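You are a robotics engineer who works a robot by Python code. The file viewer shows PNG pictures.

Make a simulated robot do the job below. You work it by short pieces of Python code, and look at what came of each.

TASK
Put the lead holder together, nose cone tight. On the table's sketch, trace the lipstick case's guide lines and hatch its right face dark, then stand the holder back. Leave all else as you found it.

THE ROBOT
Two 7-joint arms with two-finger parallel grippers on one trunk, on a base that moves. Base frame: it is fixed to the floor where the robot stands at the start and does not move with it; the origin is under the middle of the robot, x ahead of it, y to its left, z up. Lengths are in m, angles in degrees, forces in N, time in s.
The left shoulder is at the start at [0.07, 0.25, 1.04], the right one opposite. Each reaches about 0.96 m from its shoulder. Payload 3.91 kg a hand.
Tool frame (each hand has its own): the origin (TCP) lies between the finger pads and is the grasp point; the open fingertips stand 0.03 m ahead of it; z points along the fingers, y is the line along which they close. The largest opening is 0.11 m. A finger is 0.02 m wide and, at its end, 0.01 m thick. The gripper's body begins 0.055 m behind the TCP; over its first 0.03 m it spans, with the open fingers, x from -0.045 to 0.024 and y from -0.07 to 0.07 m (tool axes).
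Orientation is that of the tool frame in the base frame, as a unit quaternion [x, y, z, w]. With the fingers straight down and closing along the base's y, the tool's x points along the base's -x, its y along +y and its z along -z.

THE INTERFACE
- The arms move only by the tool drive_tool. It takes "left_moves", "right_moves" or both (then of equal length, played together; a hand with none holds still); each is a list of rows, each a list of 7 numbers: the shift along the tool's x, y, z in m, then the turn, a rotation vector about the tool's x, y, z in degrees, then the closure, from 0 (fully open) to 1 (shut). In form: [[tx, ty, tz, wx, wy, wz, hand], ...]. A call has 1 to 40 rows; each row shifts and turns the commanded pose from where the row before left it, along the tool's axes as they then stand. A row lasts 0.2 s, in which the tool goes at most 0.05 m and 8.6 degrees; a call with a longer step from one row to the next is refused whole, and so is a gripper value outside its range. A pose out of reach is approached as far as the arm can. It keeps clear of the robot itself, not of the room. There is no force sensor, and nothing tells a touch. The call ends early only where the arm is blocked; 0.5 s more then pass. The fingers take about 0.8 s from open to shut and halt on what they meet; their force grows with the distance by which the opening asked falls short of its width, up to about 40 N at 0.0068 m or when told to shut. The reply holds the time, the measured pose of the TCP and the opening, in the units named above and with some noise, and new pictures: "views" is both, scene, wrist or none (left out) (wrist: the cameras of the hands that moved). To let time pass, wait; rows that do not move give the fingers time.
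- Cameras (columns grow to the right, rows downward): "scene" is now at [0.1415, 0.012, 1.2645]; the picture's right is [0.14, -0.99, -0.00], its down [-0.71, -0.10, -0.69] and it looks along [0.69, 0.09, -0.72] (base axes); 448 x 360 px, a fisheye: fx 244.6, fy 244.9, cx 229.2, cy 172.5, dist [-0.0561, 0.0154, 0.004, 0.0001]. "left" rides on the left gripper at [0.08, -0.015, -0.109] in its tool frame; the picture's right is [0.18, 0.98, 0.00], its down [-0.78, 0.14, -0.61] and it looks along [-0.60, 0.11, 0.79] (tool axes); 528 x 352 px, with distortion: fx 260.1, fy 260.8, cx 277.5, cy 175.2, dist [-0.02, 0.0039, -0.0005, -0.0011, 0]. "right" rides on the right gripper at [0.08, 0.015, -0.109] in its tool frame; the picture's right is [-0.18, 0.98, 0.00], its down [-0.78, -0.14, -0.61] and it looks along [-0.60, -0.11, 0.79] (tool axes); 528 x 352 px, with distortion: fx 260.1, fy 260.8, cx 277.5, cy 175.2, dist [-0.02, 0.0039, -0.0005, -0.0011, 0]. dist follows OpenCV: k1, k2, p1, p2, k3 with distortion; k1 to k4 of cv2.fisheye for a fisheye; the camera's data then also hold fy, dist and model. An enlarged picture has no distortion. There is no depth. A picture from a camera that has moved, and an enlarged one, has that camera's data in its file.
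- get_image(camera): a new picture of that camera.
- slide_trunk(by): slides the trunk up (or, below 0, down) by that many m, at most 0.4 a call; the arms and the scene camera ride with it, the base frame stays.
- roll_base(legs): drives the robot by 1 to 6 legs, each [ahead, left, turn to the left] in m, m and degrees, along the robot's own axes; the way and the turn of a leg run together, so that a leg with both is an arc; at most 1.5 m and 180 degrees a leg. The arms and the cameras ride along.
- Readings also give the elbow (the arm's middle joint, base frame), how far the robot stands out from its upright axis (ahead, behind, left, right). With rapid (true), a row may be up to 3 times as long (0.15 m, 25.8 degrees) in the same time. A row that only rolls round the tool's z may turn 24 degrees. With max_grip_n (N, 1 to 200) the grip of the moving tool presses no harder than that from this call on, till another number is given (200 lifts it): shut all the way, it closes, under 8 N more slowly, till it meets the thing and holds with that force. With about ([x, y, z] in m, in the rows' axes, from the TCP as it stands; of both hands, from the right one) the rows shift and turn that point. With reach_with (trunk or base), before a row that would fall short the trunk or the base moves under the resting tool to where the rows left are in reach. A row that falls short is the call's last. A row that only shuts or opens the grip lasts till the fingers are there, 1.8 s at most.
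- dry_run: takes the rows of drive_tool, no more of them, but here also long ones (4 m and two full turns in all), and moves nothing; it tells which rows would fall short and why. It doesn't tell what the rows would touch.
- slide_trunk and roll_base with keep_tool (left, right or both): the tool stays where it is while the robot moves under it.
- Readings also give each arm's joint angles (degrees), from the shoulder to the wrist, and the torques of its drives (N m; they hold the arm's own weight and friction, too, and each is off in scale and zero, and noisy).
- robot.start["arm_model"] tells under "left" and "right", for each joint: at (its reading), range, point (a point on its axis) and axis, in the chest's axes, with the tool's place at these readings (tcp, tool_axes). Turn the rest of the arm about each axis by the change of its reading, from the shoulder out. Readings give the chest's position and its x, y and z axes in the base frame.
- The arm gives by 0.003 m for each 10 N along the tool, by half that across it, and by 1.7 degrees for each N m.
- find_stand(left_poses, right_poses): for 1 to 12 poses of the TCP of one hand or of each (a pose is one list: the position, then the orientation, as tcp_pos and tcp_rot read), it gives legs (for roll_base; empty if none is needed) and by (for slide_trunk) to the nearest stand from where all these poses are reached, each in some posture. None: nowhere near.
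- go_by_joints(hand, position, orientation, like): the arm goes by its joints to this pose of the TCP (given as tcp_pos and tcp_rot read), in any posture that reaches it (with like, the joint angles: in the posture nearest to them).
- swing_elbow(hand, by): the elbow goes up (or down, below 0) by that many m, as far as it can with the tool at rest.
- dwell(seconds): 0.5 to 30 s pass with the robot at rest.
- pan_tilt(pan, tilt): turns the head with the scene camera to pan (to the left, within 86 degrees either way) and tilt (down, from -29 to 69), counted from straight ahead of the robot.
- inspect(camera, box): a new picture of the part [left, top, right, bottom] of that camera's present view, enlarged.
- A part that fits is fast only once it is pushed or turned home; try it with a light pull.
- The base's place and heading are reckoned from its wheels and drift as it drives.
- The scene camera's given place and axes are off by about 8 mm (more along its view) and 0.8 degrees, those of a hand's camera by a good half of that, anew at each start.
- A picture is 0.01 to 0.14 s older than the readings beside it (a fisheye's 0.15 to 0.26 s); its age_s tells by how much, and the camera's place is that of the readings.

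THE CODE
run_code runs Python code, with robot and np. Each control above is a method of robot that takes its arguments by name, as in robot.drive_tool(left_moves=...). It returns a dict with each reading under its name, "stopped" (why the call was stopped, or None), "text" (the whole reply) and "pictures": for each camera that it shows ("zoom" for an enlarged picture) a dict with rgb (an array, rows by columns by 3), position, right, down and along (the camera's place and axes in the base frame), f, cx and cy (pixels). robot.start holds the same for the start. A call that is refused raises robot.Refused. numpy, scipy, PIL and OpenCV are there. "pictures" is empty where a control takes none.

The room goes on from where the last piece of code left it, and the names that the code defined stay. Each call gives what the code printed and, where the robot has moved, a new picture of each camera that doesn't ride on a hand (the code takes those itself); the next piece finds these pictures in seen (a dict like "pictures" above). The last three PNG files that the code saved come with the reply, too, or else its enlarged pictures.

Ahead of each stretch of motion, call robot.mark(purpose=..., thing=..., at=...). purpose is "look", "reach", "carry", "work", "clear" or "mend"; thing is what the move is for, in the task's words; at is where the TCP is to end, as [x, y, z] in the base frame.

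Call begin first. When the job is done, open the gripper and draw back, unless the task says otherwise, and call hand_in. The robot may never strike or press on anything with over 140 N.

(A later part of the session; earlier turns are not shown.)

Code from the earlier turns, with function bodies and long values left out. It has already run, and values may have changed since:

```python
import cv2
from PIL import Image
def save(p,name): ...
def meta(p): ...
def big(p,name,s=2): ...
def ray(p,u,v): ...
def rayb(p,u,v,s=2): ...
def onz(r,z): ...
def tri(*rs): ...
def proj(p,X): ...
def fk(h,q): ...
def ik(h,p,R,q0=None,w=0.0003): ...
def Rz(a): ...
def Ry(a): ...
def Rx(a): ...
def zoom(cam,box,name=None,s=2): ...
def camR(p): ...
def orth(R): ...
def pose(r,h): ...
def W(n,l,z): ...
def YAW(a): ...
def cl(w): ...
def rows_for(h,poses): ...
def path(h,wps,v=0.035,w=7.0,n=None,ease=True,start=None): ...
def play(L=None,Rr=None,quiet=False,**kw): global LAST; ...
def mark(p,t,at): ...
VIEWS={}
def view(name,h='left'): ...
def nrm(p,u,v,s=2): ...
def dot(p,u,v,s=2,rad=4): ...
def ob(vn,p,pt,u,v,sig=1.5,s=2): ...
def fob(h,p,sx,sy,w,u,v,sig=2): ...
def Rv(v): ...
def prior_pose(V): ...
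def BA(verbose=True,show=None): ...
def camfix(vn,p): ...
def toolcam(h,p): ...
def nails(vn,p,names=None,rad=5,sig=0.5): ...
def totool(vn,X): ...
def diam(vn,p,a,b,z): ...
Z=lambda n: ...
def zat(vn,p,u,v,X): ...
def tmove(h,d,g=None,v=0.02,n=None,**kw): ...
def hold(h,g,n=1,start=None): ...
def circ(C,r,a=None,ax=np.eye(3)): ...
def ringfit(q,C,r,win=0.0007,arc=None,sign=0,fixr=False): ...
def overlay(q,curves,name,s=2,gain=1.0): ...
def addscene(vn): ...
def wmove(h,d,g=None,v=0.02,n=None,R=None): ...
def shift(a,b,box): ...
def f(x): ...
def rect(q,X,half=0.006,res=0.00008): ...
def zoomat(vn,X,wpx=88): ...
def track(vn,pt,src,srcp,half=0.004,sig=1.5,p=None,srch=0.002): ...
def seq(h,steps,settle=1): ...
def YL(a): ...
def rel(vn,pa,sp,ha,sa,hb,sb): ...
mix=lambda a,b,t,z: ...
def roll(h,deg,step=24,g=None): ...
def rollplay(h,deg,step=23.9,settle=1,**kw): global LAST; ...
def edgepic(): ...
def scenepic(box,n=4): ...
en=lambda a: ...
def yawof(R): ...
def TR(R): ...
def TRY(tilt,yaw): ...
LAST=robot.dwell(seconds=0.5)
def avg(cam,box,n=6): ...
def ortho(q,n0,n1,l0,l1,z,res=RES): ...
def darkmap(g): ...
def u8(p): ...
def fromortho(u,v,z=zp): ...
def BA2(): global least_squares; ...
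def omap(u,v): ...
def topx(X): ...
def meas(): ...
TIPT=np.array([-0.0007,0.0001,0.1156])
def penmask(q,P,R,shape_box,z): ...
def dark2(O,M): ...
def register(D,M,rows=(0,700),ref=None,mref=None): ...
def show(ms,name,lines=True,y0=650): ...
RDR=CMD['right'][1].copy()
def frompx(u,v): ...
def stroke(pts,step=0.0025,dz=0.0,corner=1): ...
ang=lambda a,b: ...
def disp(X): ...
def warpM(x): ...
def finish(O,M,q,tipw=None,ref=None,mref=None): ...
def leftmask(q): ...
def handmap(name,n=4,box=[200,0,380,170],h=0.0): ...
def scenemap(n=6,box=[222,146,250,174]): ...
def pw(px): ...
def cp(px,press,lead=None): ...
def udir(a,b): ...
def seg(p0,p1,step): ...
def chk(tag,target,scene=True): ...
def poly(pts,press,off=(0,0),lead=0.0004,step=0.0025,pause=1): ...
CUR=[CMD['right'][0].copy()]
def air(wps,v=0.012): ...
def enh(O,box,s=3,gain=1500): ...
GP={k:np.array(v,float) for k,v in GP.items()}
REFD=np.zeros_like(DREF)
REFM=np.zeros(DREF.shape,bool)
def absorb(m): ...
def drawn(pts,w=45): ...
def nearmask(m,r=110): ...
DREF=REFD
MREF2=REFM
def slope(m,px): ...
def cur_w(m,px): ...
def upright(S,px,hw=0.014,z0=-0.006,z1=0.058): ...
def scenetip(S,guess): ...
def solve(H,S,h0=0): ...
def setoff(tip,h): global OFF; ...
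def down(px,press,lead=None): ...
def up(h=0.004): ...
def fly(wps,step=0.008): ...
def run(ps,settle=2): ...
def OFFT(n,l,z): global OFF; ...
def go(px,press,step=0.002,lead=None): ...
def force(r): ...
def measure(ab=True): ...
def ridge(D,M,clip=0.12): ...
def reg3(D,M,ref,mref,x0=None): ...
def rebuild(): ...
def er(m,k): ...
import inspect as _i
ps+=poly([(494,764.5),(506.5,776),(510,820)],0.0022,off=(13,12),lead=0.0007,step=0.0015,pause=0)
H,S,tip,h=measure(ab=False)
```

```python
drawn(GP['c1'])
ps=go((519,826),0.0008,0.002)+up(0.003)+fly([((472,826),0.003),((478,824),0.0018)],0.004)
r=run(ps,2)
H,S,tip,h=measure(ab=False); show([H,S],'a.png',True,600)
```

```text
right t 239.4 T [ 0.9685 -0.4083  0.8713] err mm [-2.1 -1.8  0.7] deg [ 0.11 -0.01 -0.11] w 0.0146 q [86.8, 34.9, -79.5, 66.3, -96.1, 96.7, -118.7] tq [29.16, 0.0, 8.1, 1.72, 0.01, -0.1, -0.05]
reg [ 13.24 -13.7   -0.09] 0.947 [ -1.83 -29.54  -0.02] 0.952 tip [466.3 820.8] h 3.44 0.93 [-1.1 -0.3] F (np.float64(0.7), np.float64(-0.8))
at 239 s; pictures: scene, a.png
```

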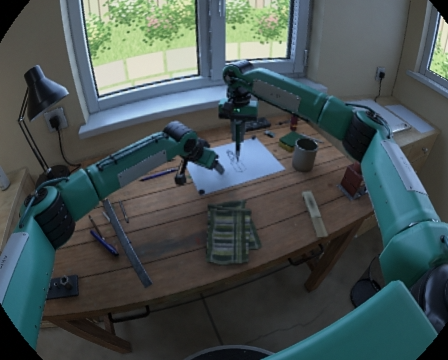

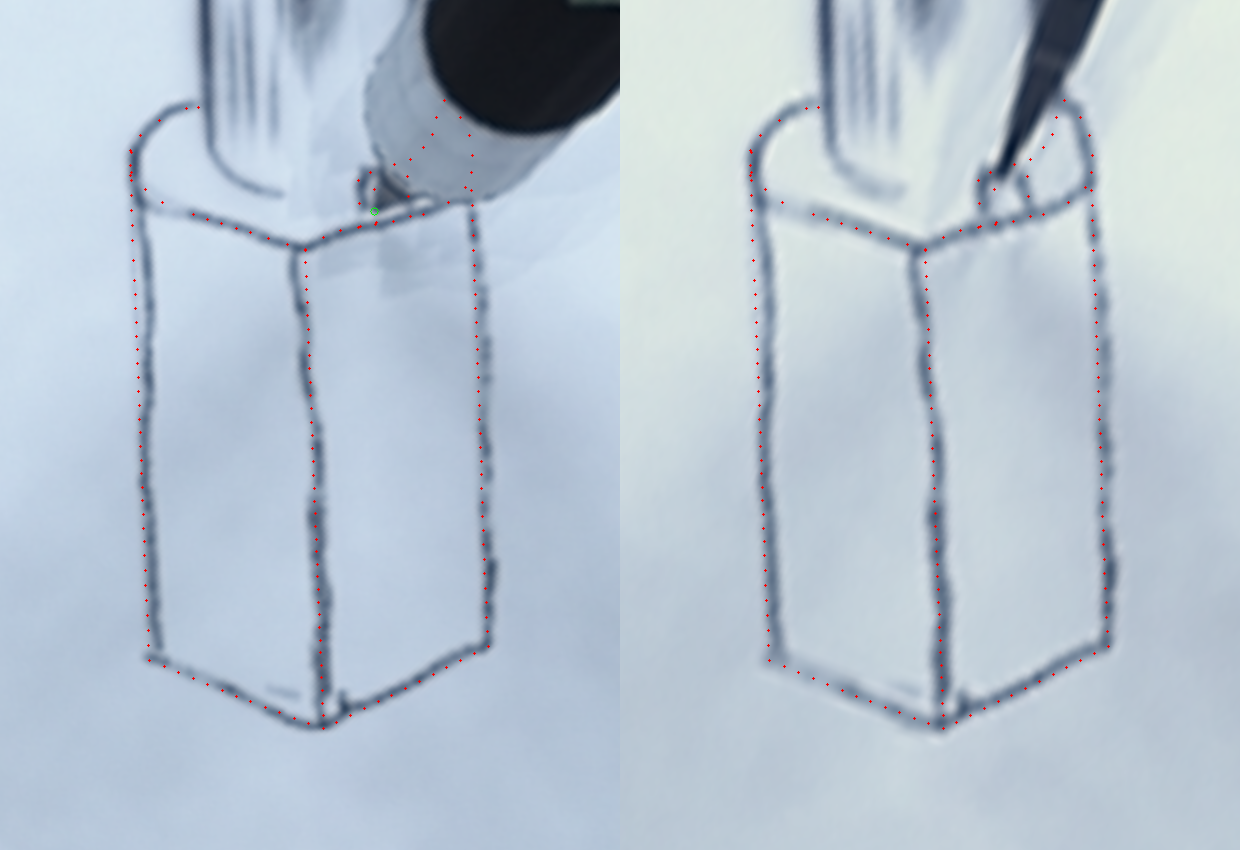

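```python
ps=down((486,827),0.0022); ps+=[ps[-1]]
ps+=poly([(476,824),(474,789)],0.0022,off=(10,0),lead=0.0007,step=0.0015,pause=1)
ps+=poly([(474,789),(504,777)],0.0022,off=(15,3),lead=0.0007,step=0.0015,pause=0)
r=run(ps,2)
H,S,tip,h=measure(ab=False); show([H,S],'a.png',True,600)
```

```text
right t 242.5 T [ 0.9731 -0.4115  0.8679] err mm [-2.1 -0.3  1.3] deg [ 0.12  0.1  -0.27] w 0.0146 q [86.6, 34.5, -79.5, 64.6, -96.2, 96.4, -119.9] tq [28.24, -0.26, 6.66, 0.68, -0.3, -0.17, -0.05]
reg [  9.79 -23.11  -0.1 ] 0.947 [ -0.95 -33.67  -0.11] 0.951 tip [504.8 781. ] h 0.09 0.93 [5.3 1.6] F (np.float64(2.3), np.float64(3.3))
at 243 s; pictures: scene, a.png
```

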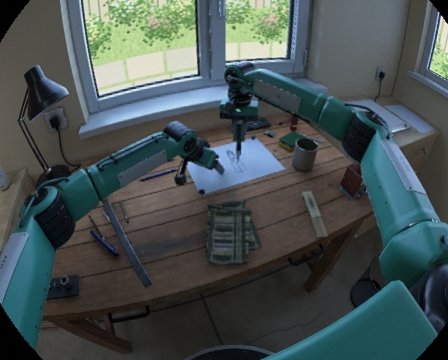

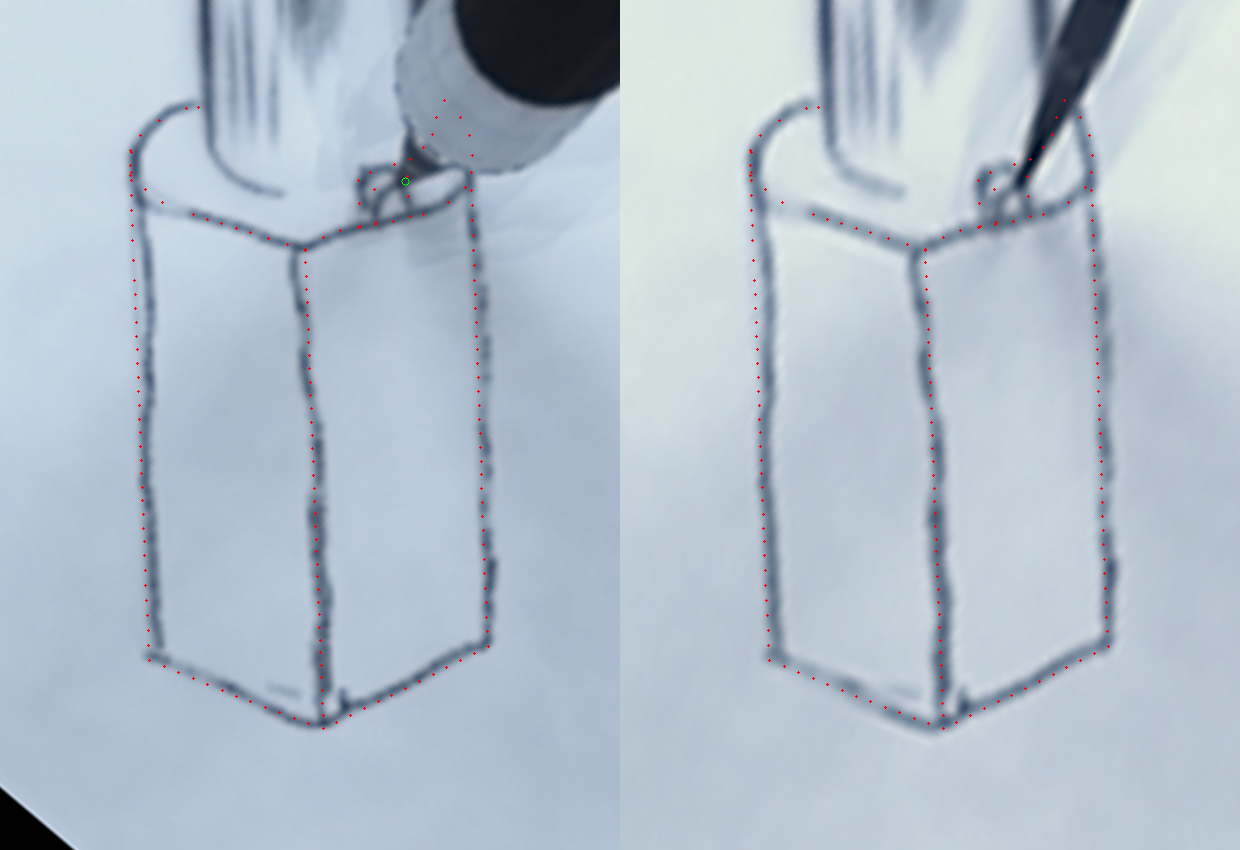

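```python
ps=poly([(504,777),(510,759.5),(522.5,747.5),(532,734),(536,715)],0.0023,off=(14,-7),lead=0.0007,step=0.0015,pause=2)
ps+=go((547,712),0.0008,0.002)+up(0.004)
r=play(None,ps,quiet=True); drawn(GP['c2'])
mark('work','retrace the faint part of the top guide line',cp((300,816),0.002))
r=run(air([((400,740),0.006),((224,766),0.004),((234,772),0.0018)]),2)
H,S,tip,h=measure(ab=False); show([H,S],'a.png',True,600)
```

```text
right t 247.1 T [ 0.974  -0.3843  0.8687] err mm [-1.6 -2.3 -1.9] deg [-0.1   0.12 -0.27] w 0.0146 q [86.8, 32.3, -79.6, 65.1, -96.3, 96.5, -117.3] tq [29.97, -0.57, 7.66, 0.99, -0.03, -0.11, 0.0]
reg [ 14.11 -25.07  -0.08] 0.403 [ -3.65 -32.89  -0.08] 0.537 tip [231.5 770.5] h 1.07 0.95 [14.5  3.5] F (np.float64(-0.1), np.float64(0.2))
at 247 s; pictures: scene, a.png
```

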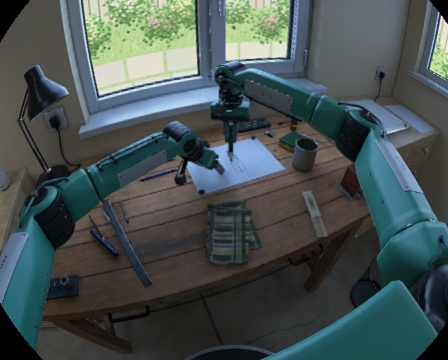

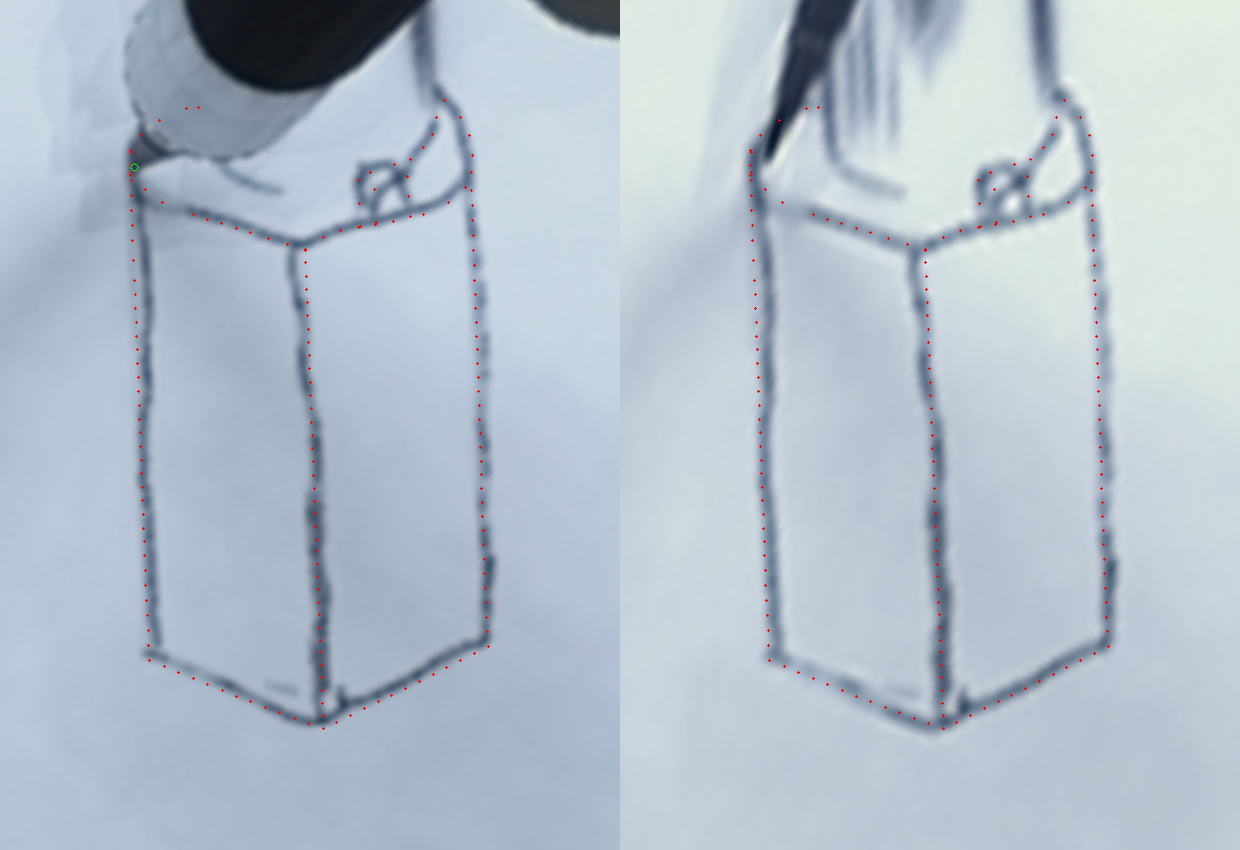

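```python
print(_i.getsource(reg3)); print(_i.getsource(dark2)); print(DREF is REFD, MREF2 is REFM, REFM.mean())
absorb(nearmask(S,90))
H,S,tip,h=measure(ab=False); show([H,S],'a.png',True,600)
```

```text
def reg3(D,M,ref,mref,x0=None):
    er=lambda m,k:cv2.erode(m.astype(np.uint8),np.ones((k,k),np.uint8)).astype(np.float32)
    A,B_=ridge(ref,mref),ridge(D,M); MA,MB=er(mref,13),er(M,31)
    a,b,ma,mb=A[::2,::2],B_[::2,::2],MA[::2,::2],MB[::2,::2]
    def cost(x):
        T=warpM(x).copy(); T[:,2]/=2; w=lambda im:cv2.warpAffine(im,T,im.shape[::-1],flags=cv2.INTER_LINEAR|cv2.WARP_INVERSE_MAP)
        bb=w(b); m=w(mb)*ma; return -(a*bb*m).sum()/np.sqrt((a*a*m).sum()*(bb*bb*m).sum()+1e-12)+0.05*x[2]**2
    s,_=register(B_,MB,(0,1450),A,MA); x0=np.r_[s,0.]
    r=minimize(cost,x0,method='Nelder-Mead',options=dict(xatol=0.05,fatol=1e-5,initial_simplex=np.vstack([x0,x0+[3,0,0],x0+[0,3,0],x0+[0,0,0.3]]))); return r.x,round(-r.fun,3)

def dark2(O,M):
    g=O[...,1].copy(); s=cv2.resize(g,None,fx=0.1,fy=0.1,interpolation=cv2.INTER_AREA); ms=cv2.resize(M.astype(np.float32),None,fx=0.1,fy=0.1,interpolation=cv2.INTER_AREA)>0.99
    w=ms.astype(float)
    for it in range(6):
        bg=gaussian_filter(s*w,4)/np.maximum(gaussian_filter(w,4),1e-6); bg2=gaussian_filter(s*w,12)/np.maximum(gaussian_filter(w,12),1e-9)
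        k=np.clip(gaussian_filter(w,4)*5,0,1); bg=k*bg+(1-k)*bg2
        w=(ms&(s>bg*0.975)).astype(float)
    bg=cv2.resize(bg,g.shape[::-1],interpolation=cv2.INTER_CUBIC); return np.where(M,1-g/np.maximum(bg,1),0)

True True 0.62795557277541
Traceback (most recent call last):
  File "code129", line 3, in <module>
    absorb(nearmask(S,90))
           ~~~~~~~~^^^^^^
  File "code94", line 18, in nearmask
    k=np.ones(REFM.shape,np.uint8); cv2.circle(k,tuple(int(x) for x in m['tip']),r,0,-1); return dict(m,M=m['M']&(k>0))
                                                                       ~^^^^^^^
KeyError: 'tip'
at 247 s; pictures: none, as the robot has not moved
```

```python
absorb(nearmask(dict(S,tip=np.array([240,765])),90))
H,S,tip,h=measure(ab=False); show([H,S],'a.png',True,600)
```

```text
reg [ 12.79 -28.7   -0.05] 0.945 [ -3.68 -32.9   -0.07] 0.977 tip [231.6 775.5] h 1.53 0.95 [12.   2.9] F (np.float64(-0.1), np.float64(0.2))
at 247 s; pictures: a.png
```

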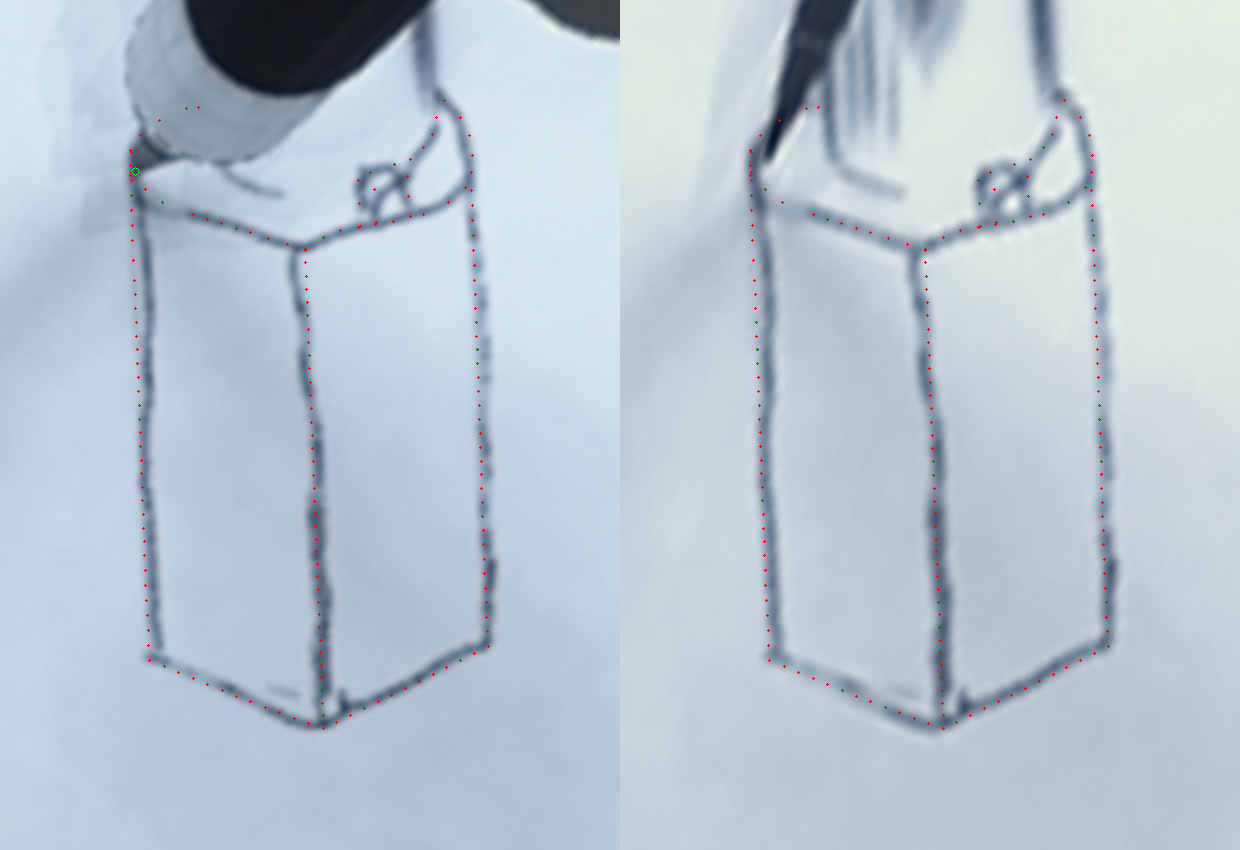

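```python
ps=down((233,775),0.0021); ps+=[ps[-1]]
ps+=poly([(231,772),(245,789.5),(262.5,802),(292.5,814),(310,819.5)],0.0021,off=(5,5),lead=0.0007,step=0.0018,pause=1)
ps+=up(0.003)+fly([((224,778),0.003),((229,786),0.0018)],0.004)
r=run(ps,2)
H,S,tip,h=measure(ab=False); show([H,S],'a.png',True,600)
```

```text
right t 251.6 T [ 0.9726 -0.3825  0.8716] err mm [-1.6 -1.   1. ] deg [-0.1   0.12 -0.27] w 0.0146 q [86.9, 32.3, -79.6, 65.4, -96.3, 96.7, -117.0] tq [29.9, 0.25, 7.62, 1.33, 0.01, -0.09, -0.02]
reg [ 12.87 -18.51  -0.04] 0.941 [ -2.39 -31.16   0.  ] 0.963 tip [218.4 782.2] h 3.18 0.96 [6.  1.4] F (np.float64(-0.1), np.float64(0.4))
at 252 s; pictures: scene, a.png
```

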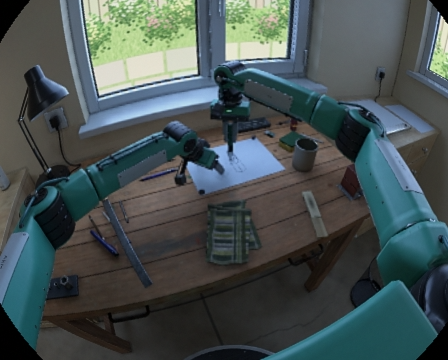

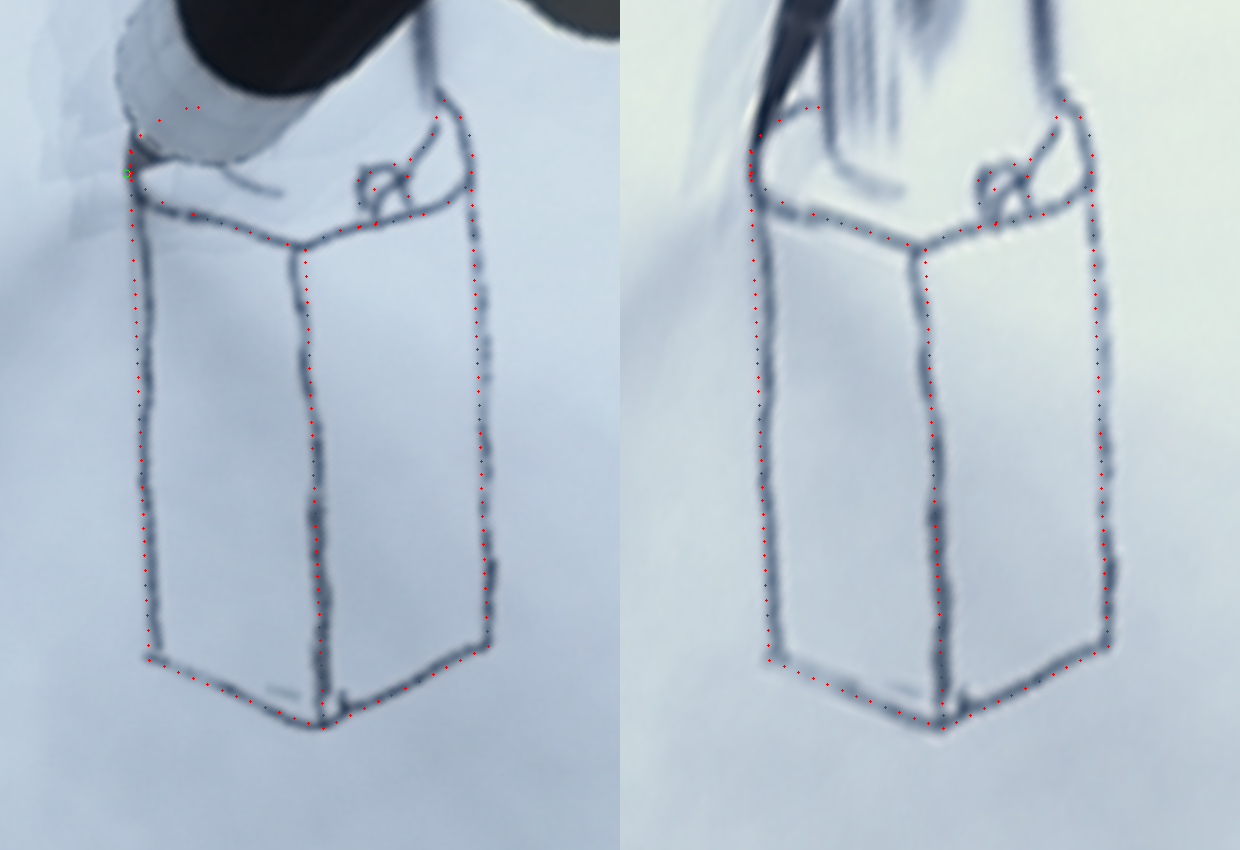

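```python
mark('work','retrace the left and bottom-left guide lines',cp((350,1300),0.002))
ps=down((243,790),0.0021); ps+=[ps[-1]]
ps+=poly([(231,786),(232,840),(234,880),(235.5,915)],0.0021,off=(12,8),lead=0.0007,step=0.0022,pause=0)
r=run(ps,2)
H,S,tip,h=measure(ab=False); show([H,S],'a.png',True,600)
```

```text
right t 254.5 T [ 0.9574 -0.3829  0.8684] err mm [-2.5  0.5  1.7] deg [ 0.09 -0.24 -0.16] w 0.0146 q [86.3, 34.6, -79.5, 69.9, -96.2, 96.5, -114.8] tq [26.8, 0.25, 6.84, 0.86, 0.24, 0.14, -0.08]
reg [  3.58 -16.62  -0.33] 0.906 [ -2.09 -26.79  -0.18] 0.724 tip [230.2 922.8] h 0.1 0.96 [4.5 1.1] F (np.float64(3.3), np.float64(3.6))
at 255 s; pictures: scene, a.png
```

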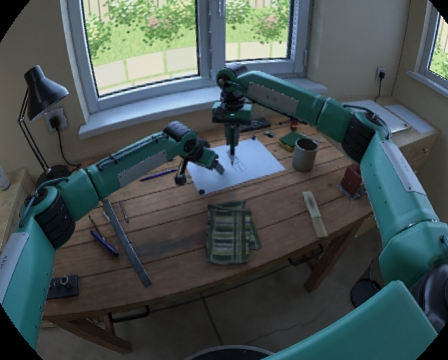

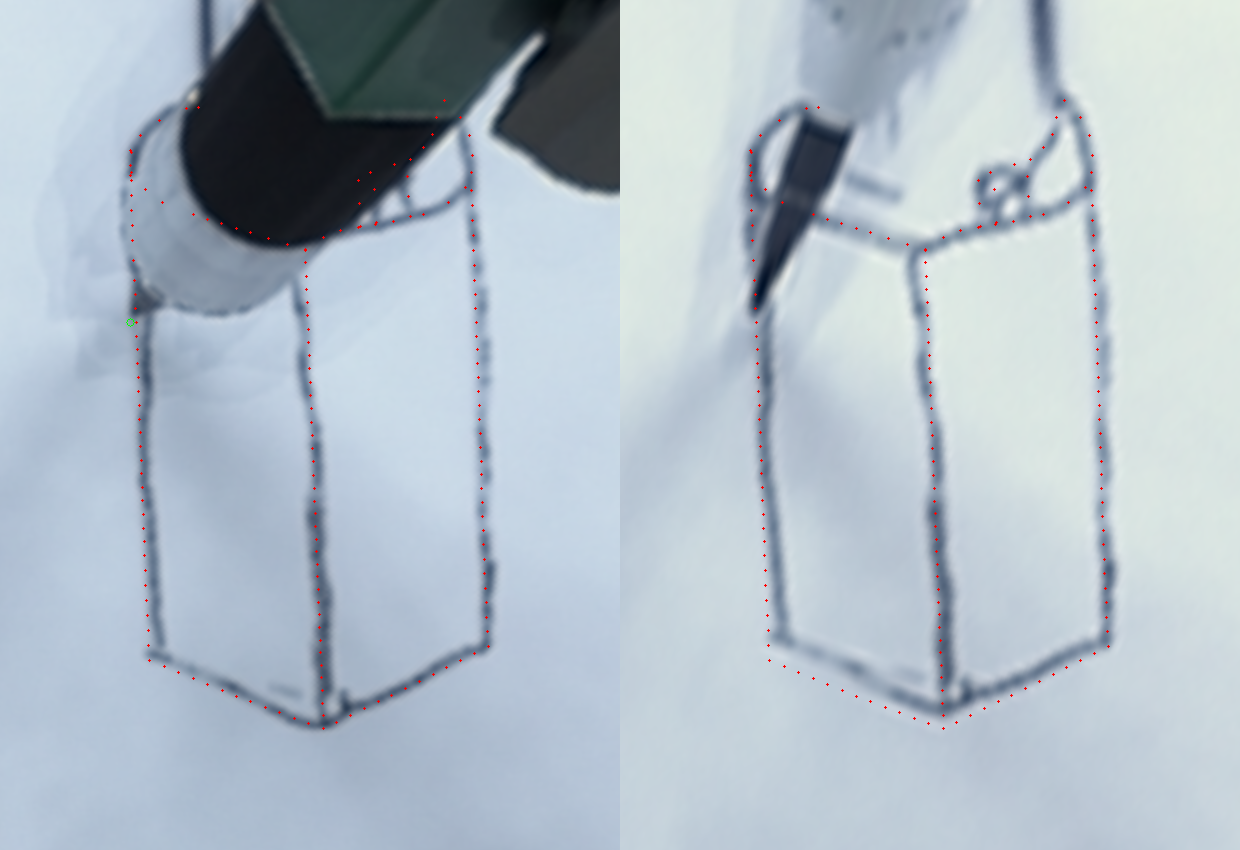

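```python
ps=poly([(235.5,915),(239,1005)],0.0021,off=(15,8),lead=0.0007,step=0.0025,pause=0)
ps+=poly([(239,1005),(244,1155),(249,1255)],0.0021,off=(14,10),lead=0.0007,step=0.0025,pause=0)[1:]
r=run(ps,2)
H,S,tip,h=measure(ab=False); show([H,S],'a.png',True,600)
```

```text
right t 258.4 T [ 0.9242 -0.3859  0.8686] err mm [-1.5 -0.8  1.9] deg [-0.01 -0.11 -0.16] w 0.0146 q [85.5, 38.9, -79.0, 78.7, -95.4, 97.1, -110.5] tq [25.34, -0.16, 7.39, 1.03, 0.07, 0.01, -0.03]
reg [ 5.53 -9.73  0.11] 0.906 [ -3.92 -20.24   0.2 ] 0.938 tip [ 260.  1257.8] h -0.45 0.98 [2.9 0.8] F (np.float64(3.3), np.float64(3.6))
at 258 s; pictures: scene, a.png
```

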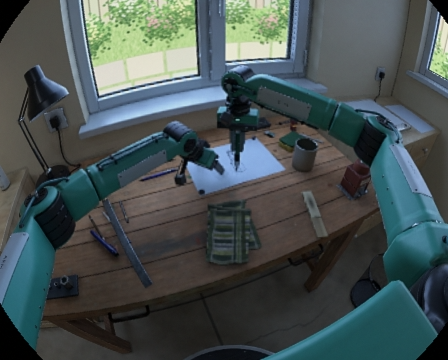

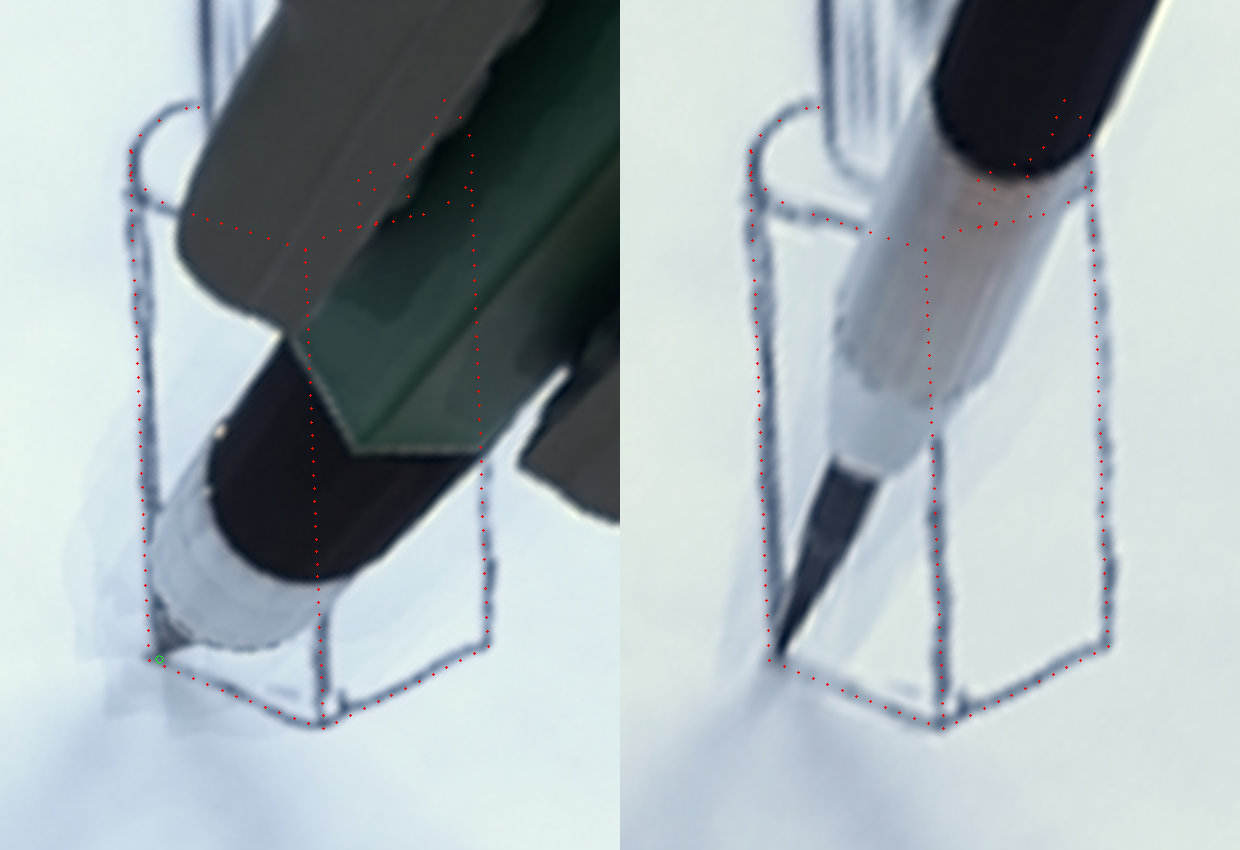

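```python
ps=poly([(258,1264),(336,1296),(418,1326)],0.0022,off=(8,6),lead=0.0007,step=0.0025,pause=2)
ps+=go((424,1328),0.0005,0.002)+up(0.002)+fly([((433,1322),0.0015)],0.004)
r=run(ps,2); drawn(GP['left']); drawn(GP['botL'])
H,S,tip,h=measure(ab=False); show([H,S],'a.png',True,600)
```

```text
right t 261.9 T [ 0.9194 -0.403   0.8701] err mm [-1.3 -0.9 -0.2] deg [ 0.   -0.   -0.11] w 0.0146 q [85.5, 40.9, -78.8, 79.8, -95.1, 97.4, -111.3] tq [27.81, 0.4, 8.39, 1.42, -0.08, -0.17, 0.0]
reg [ 14.85 -17.79  -0.07] 0.92 [  0.69 -25.75  -0.01] 0.946 tip [ 413.8 1317.4] h 1.55 0.98 [6.5 2.1] F (np.float64(-0.6), np.float64(0.8))
at 262 s; pictures: scene, a.png
```

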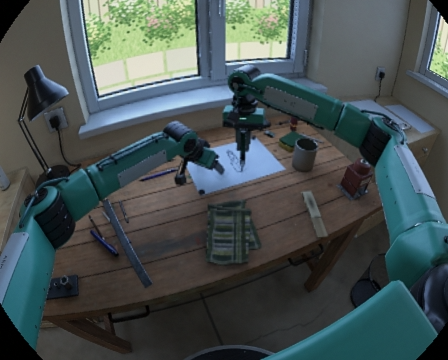

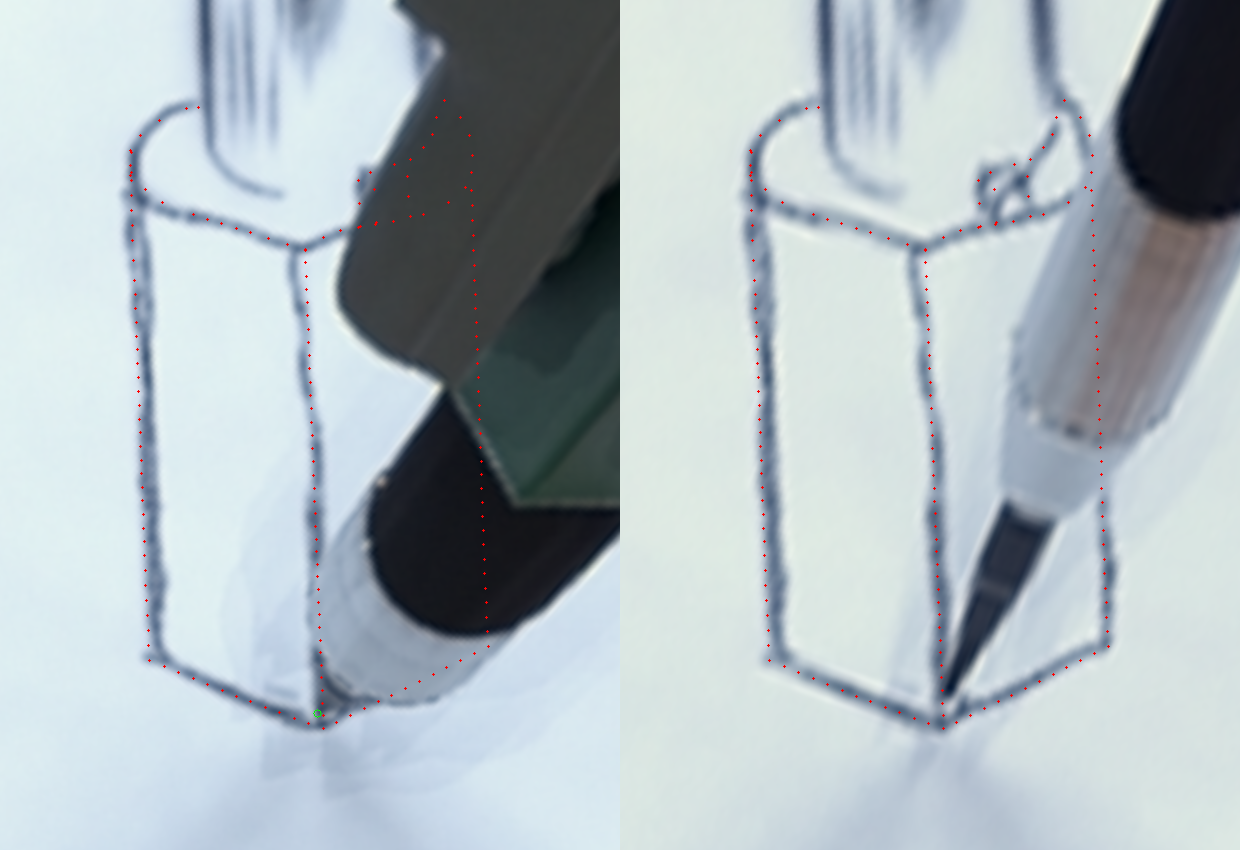

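```python
TOPR=GP['topR']
def hline(s,n=4):
    """stroke across the right face, s=0 bottom .. 1 top"""
    va=1320+(857-1320)*s; vb=1241+(800-1241)*s
    A=np.array([np.interp(va,GP['mid'][:,1],GP['mid'][:,0])+3,va]); B=np.array([np.interp(vb,GP['right'][:,1],GP['right'][:,0])-1,vb])
    t=np.linspace(0,1,n+1); P=A+(B-A)*t[:,None]
    u=408+(570-408)*t; dev=np.interp(u,TOPR[:,0],TOPR[:,1])+7-(857+(800-857)*t)
    P[:,1]+=dev*s**8; return P
HP=dict(a=np.array([10,3.]),b=np.array([19,-3.]),press=0.0024,lift=0.0022)
def row(px,press): t=cp(np.array(px,float),press); CUR[0]=t; return (t,RDR,1.0)
def hstroke(P,nxt):
    a,b,pr,lf=HP['a'],HP['b'],HP['press'],HP['lift']; n=len(P)-1
    ps=[row(P[0]+a,pr),row(P[0]+a+(b-a)*0.6,pr)]
    ps+=[row(P[i]+b,pr) for i in range(1,n+1)]+[row(P[-1]+b,pr),row(P[-1]+b-[14,-4],-lf)]
    if nxt is not None: ps+=[row((P[-1]+nxt[0])/2-[25,0],-lf-0.0005),row(nxt[0]+a,-0.0012)]
    return ps
def hatch(ss,nxt):
    ps=[]; L=[hline(s) for s in ss]+[hline(nxt) if nxt is not None else None]
    for i in range(len(ss)): ps+=hstroke(L[i],L[i+1])
    for i in range(0,len(ps),40): r=play(None,ps[i:i+40],quiet=True)
    return r
mark('work','hatch the right face of the lipstick case',cp(hline(1)[-1],0.002))
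SS=np.linspace(0,1,77)
r=hatch(SS[0:4],SS[4]); 
H,S,tip,h=measure(ab=False); show([H,S],'a.png',True,900)
```

```text
reg [ 16.39 -13.83  -0.18] 0.919 [ -0.2  -31.7   -0.14] 0.945 tip [ 423.7 1297.3] h 2.73 0.97 [15.2  5. ] F (np.float64(0.7), np.float64(-0.9))
at 270 s; pictures: scene, a.png
```

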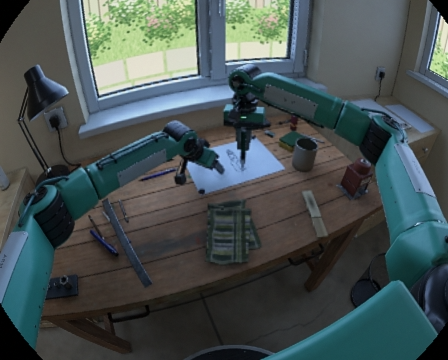

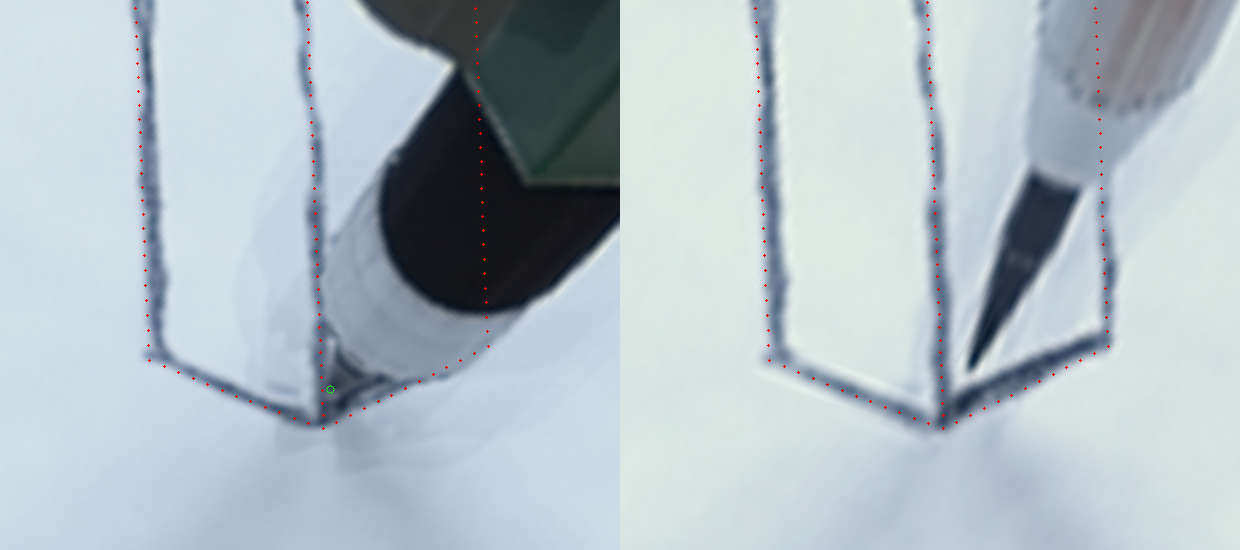

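```python
FACE=np.vstack([GP['mid'],GP['botR'][1:],GP['right'][::-1][1:-2],GP['topR'][::-1][1:]])
k=np.zeros(REFM.shape,np.uint8); cv2.fillPoly(k,[FACE.round().astype(np.int32)],1); FM=k>0
REFM[cv2.dilate(k,np.ones((31,31),np.uint8))>0]=False
absorb(dict(S,M=S['M']&~(cv2.dilate(k,np.ones((31,31),np.uint8))>0)))
r=hatch(SS[4:16],SS[16]); 
H,S,tip,h=measure(ab=False); show([H,S],'a.png',False,900)
def tone(m,v0,v1):
    g=m['O'][...,1]; bg=np.median(g[v0:v1,300:380]); return [round(float(1-np.median(g[v0-int((u-423)*0.47):v1-int((u-423)*0.47),u:u+15])/bg),2) for u in range(425,585,15)]
print(tone(S,1255,1290)); print(tone(H,1255,1290))
```

```text
reg [ 19.58 -21.57  -0.21] 0.945 [  0.63 -32.77  -0.17] 0.967 tip [ 425.9 1223.1] h 2.6 0.98 [12.3  4. ] F (np.float64(0.1), np.float64(0.3))
[0.55, 0.53, 0.54, 0.53, 0.47, 0.44, 0.39, 0.36, 0.42, 0.28, 0.3]
[0.55, 0.57, 0.55, 0.53, 0.5, 0.48, 0.39, 0.33, 0.43, 0.22, 0.33]
at 295 s; pictures: scene, a.png
```

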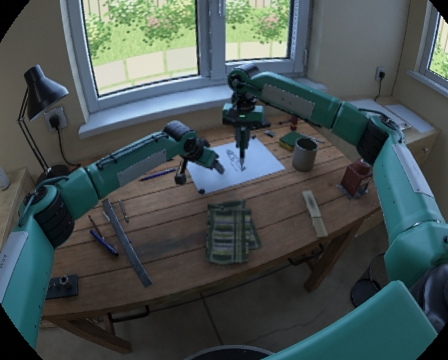

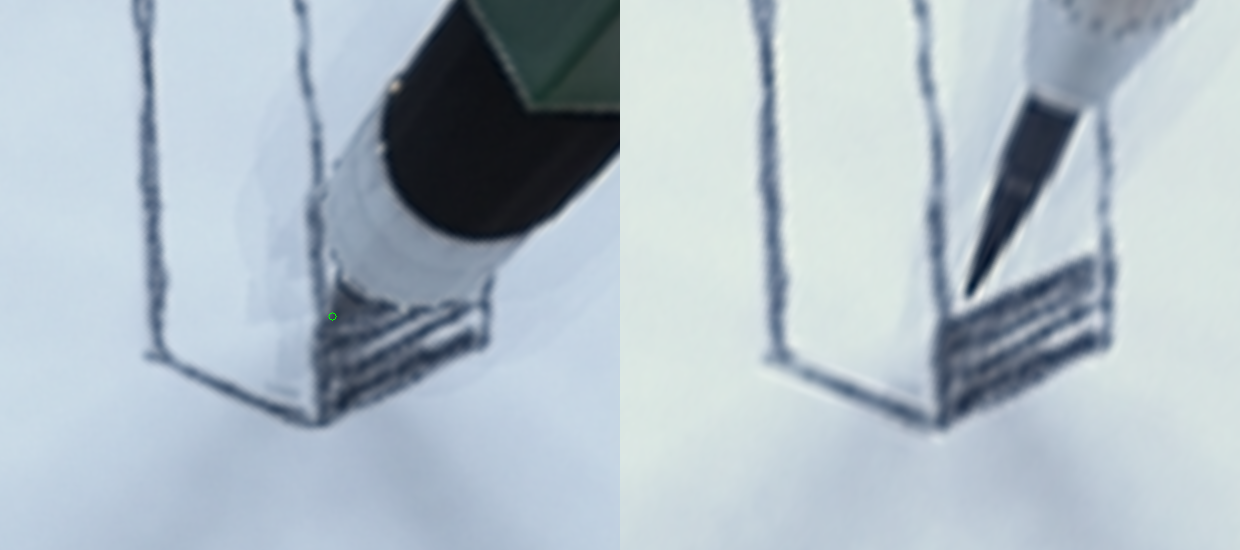

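```python
HP.update(b=np.array([27,-4.]),press=0.0029)
r=hatch(SS[16:28],SS[28]); 
H,S,tip,h=measure(ab=False); show([H,S],'a.png',False,900)
print(tone(S,1180,1215)); print(tone(H,1180,1215))
```

```text
reg [ 12.47 -19.87  -0.21] 0.934 [  4.87 -31.56  -0.18] 0.961 tip [ 416.9 1157.7] h 4.61 0.97 [14.3  4.5] F (np.float64(0.4), np.float64(0.1))
[0.61, 0.54, 0.52, 0.54, 0.51, 0.51, 0.44, 0.44, 0.48, 0.41, 0.28]
[0.63, 0.62, 0.54, 0.55, 0.53, 0.55, 0.51, 0.46, 0.48, 0.38, 0.31]
at 321 s; pictures: scene, a.png
```

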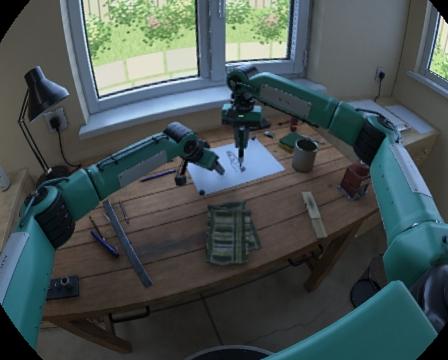

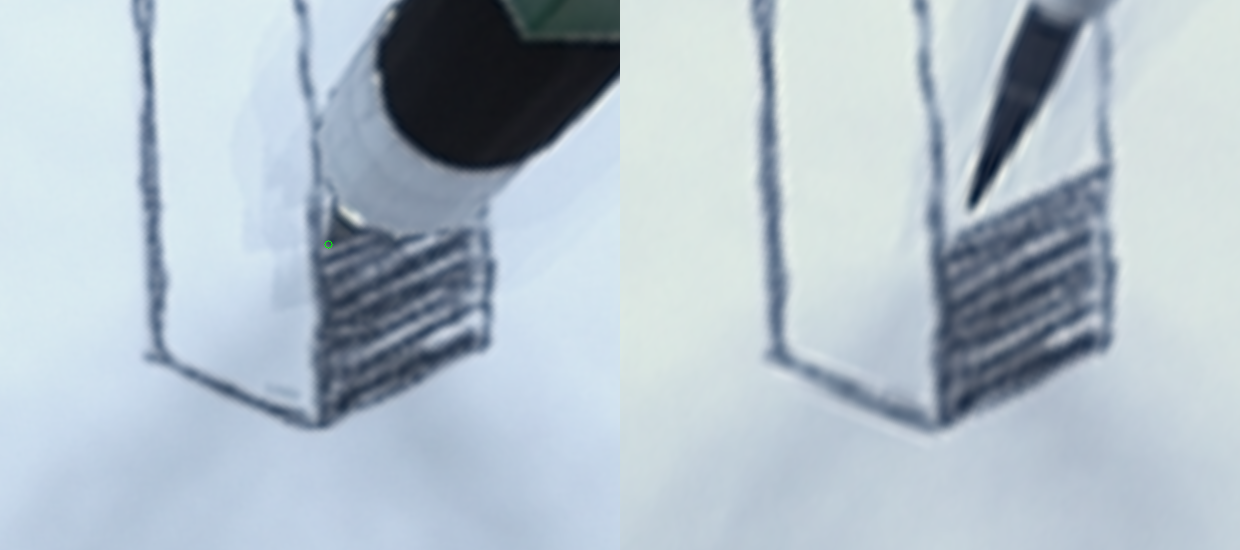

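```python
p=avg('scene',[232,152,252,172],6); a=cv2.resize(u8(p)['rgb'],None,fx=2,fy=2,interpolation=cv2.INTER_CUBIC); Image.fromarray(a).save('a.png')
p=avg('right',[250,75,310,135],6); a=cv2.resize(u8(p)['rgb'],None,fx=2,fy=2,interpolation=cv2.INTER_CUBIC); Image.fromarray(a).save('b.png')
p=robot.get_image(camera='left')['pictures']['left']; Image.fromarray(cv2.resize(p['rgb'],None,fx=2,fy=2,interpolation=cv2.INTER_CUBIC)).save('c.png')
print(LAST['text'][:1500]); print([k for k in VIEWS if k.startswith('r')][-30:]); print(TIPT)
```

```text
time_s: 320.5
left_tcp_pos: [0.7959, -0.6145, 0.7832]
left_tcp_rot: [0.56, 0.774, -0.174, 0.24]
left_gripper_width: 0.0794
left_joint angles: [80.4, -2.5, -89.7, 58.0, 74.8, -51.4, 11.6]
left_joint torques: [14.51, 0.13, 5.02, 0.32, 0.12, -0.54, -0.15]
left_elbow: [0.6799, -0.1468, 0.9735]
right_tcp_pos: [0.7389, -0.7046, 0.8696]
right_tcp_rot: [0.426, 0.905, 0.002, 0.0]
right_gripper_width: 0.0146
right_joint angles: [85.4, 38.9, -78.7, 75.3, -95.7, 97.0, -113.9]
right_joint torques: [27.95, 0.61, 8.32, 1.3, 0.09, -0.14, -0.01]
right_elbow: [0.3785, -0.781, 1.0221]
right joints allow a turn about the tool's z of: [290.0, -50.0]
trunk travel left (down, up): [-0.473, 0.467]
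robot x, y, heading: [0.1716, -0.1916, -19.9]
stands out: [0.785, 0.29, 0.311, 0.566]
chest position: [0.1768, -0.1926, 1.041]
chest axes: [[0.9397, -0.342, -0.0038], [0.342, 0.9397, 0.0013], [0.0031, -0.0025, 1.0]]
head pan, tilt: [-22.0, 39.9]
['r29', 'r31', 'r32', 'r33', 'r34', 'r35', 'r36', 'r37', 'r38', 'r39', 'r40', 'r41', 'r42', 'r43', 'r44', 'r45', 'r46', 'r47', 'r48', 'r49', 'r50', 'r51', 'r52', 'r53', 'r54', 'r55', 'r56', 'r57', 'r58', 'r59']
[-0.0007  0.0001  0.1156]
at 321 s; pictures: a.png, b.png, c.png
```

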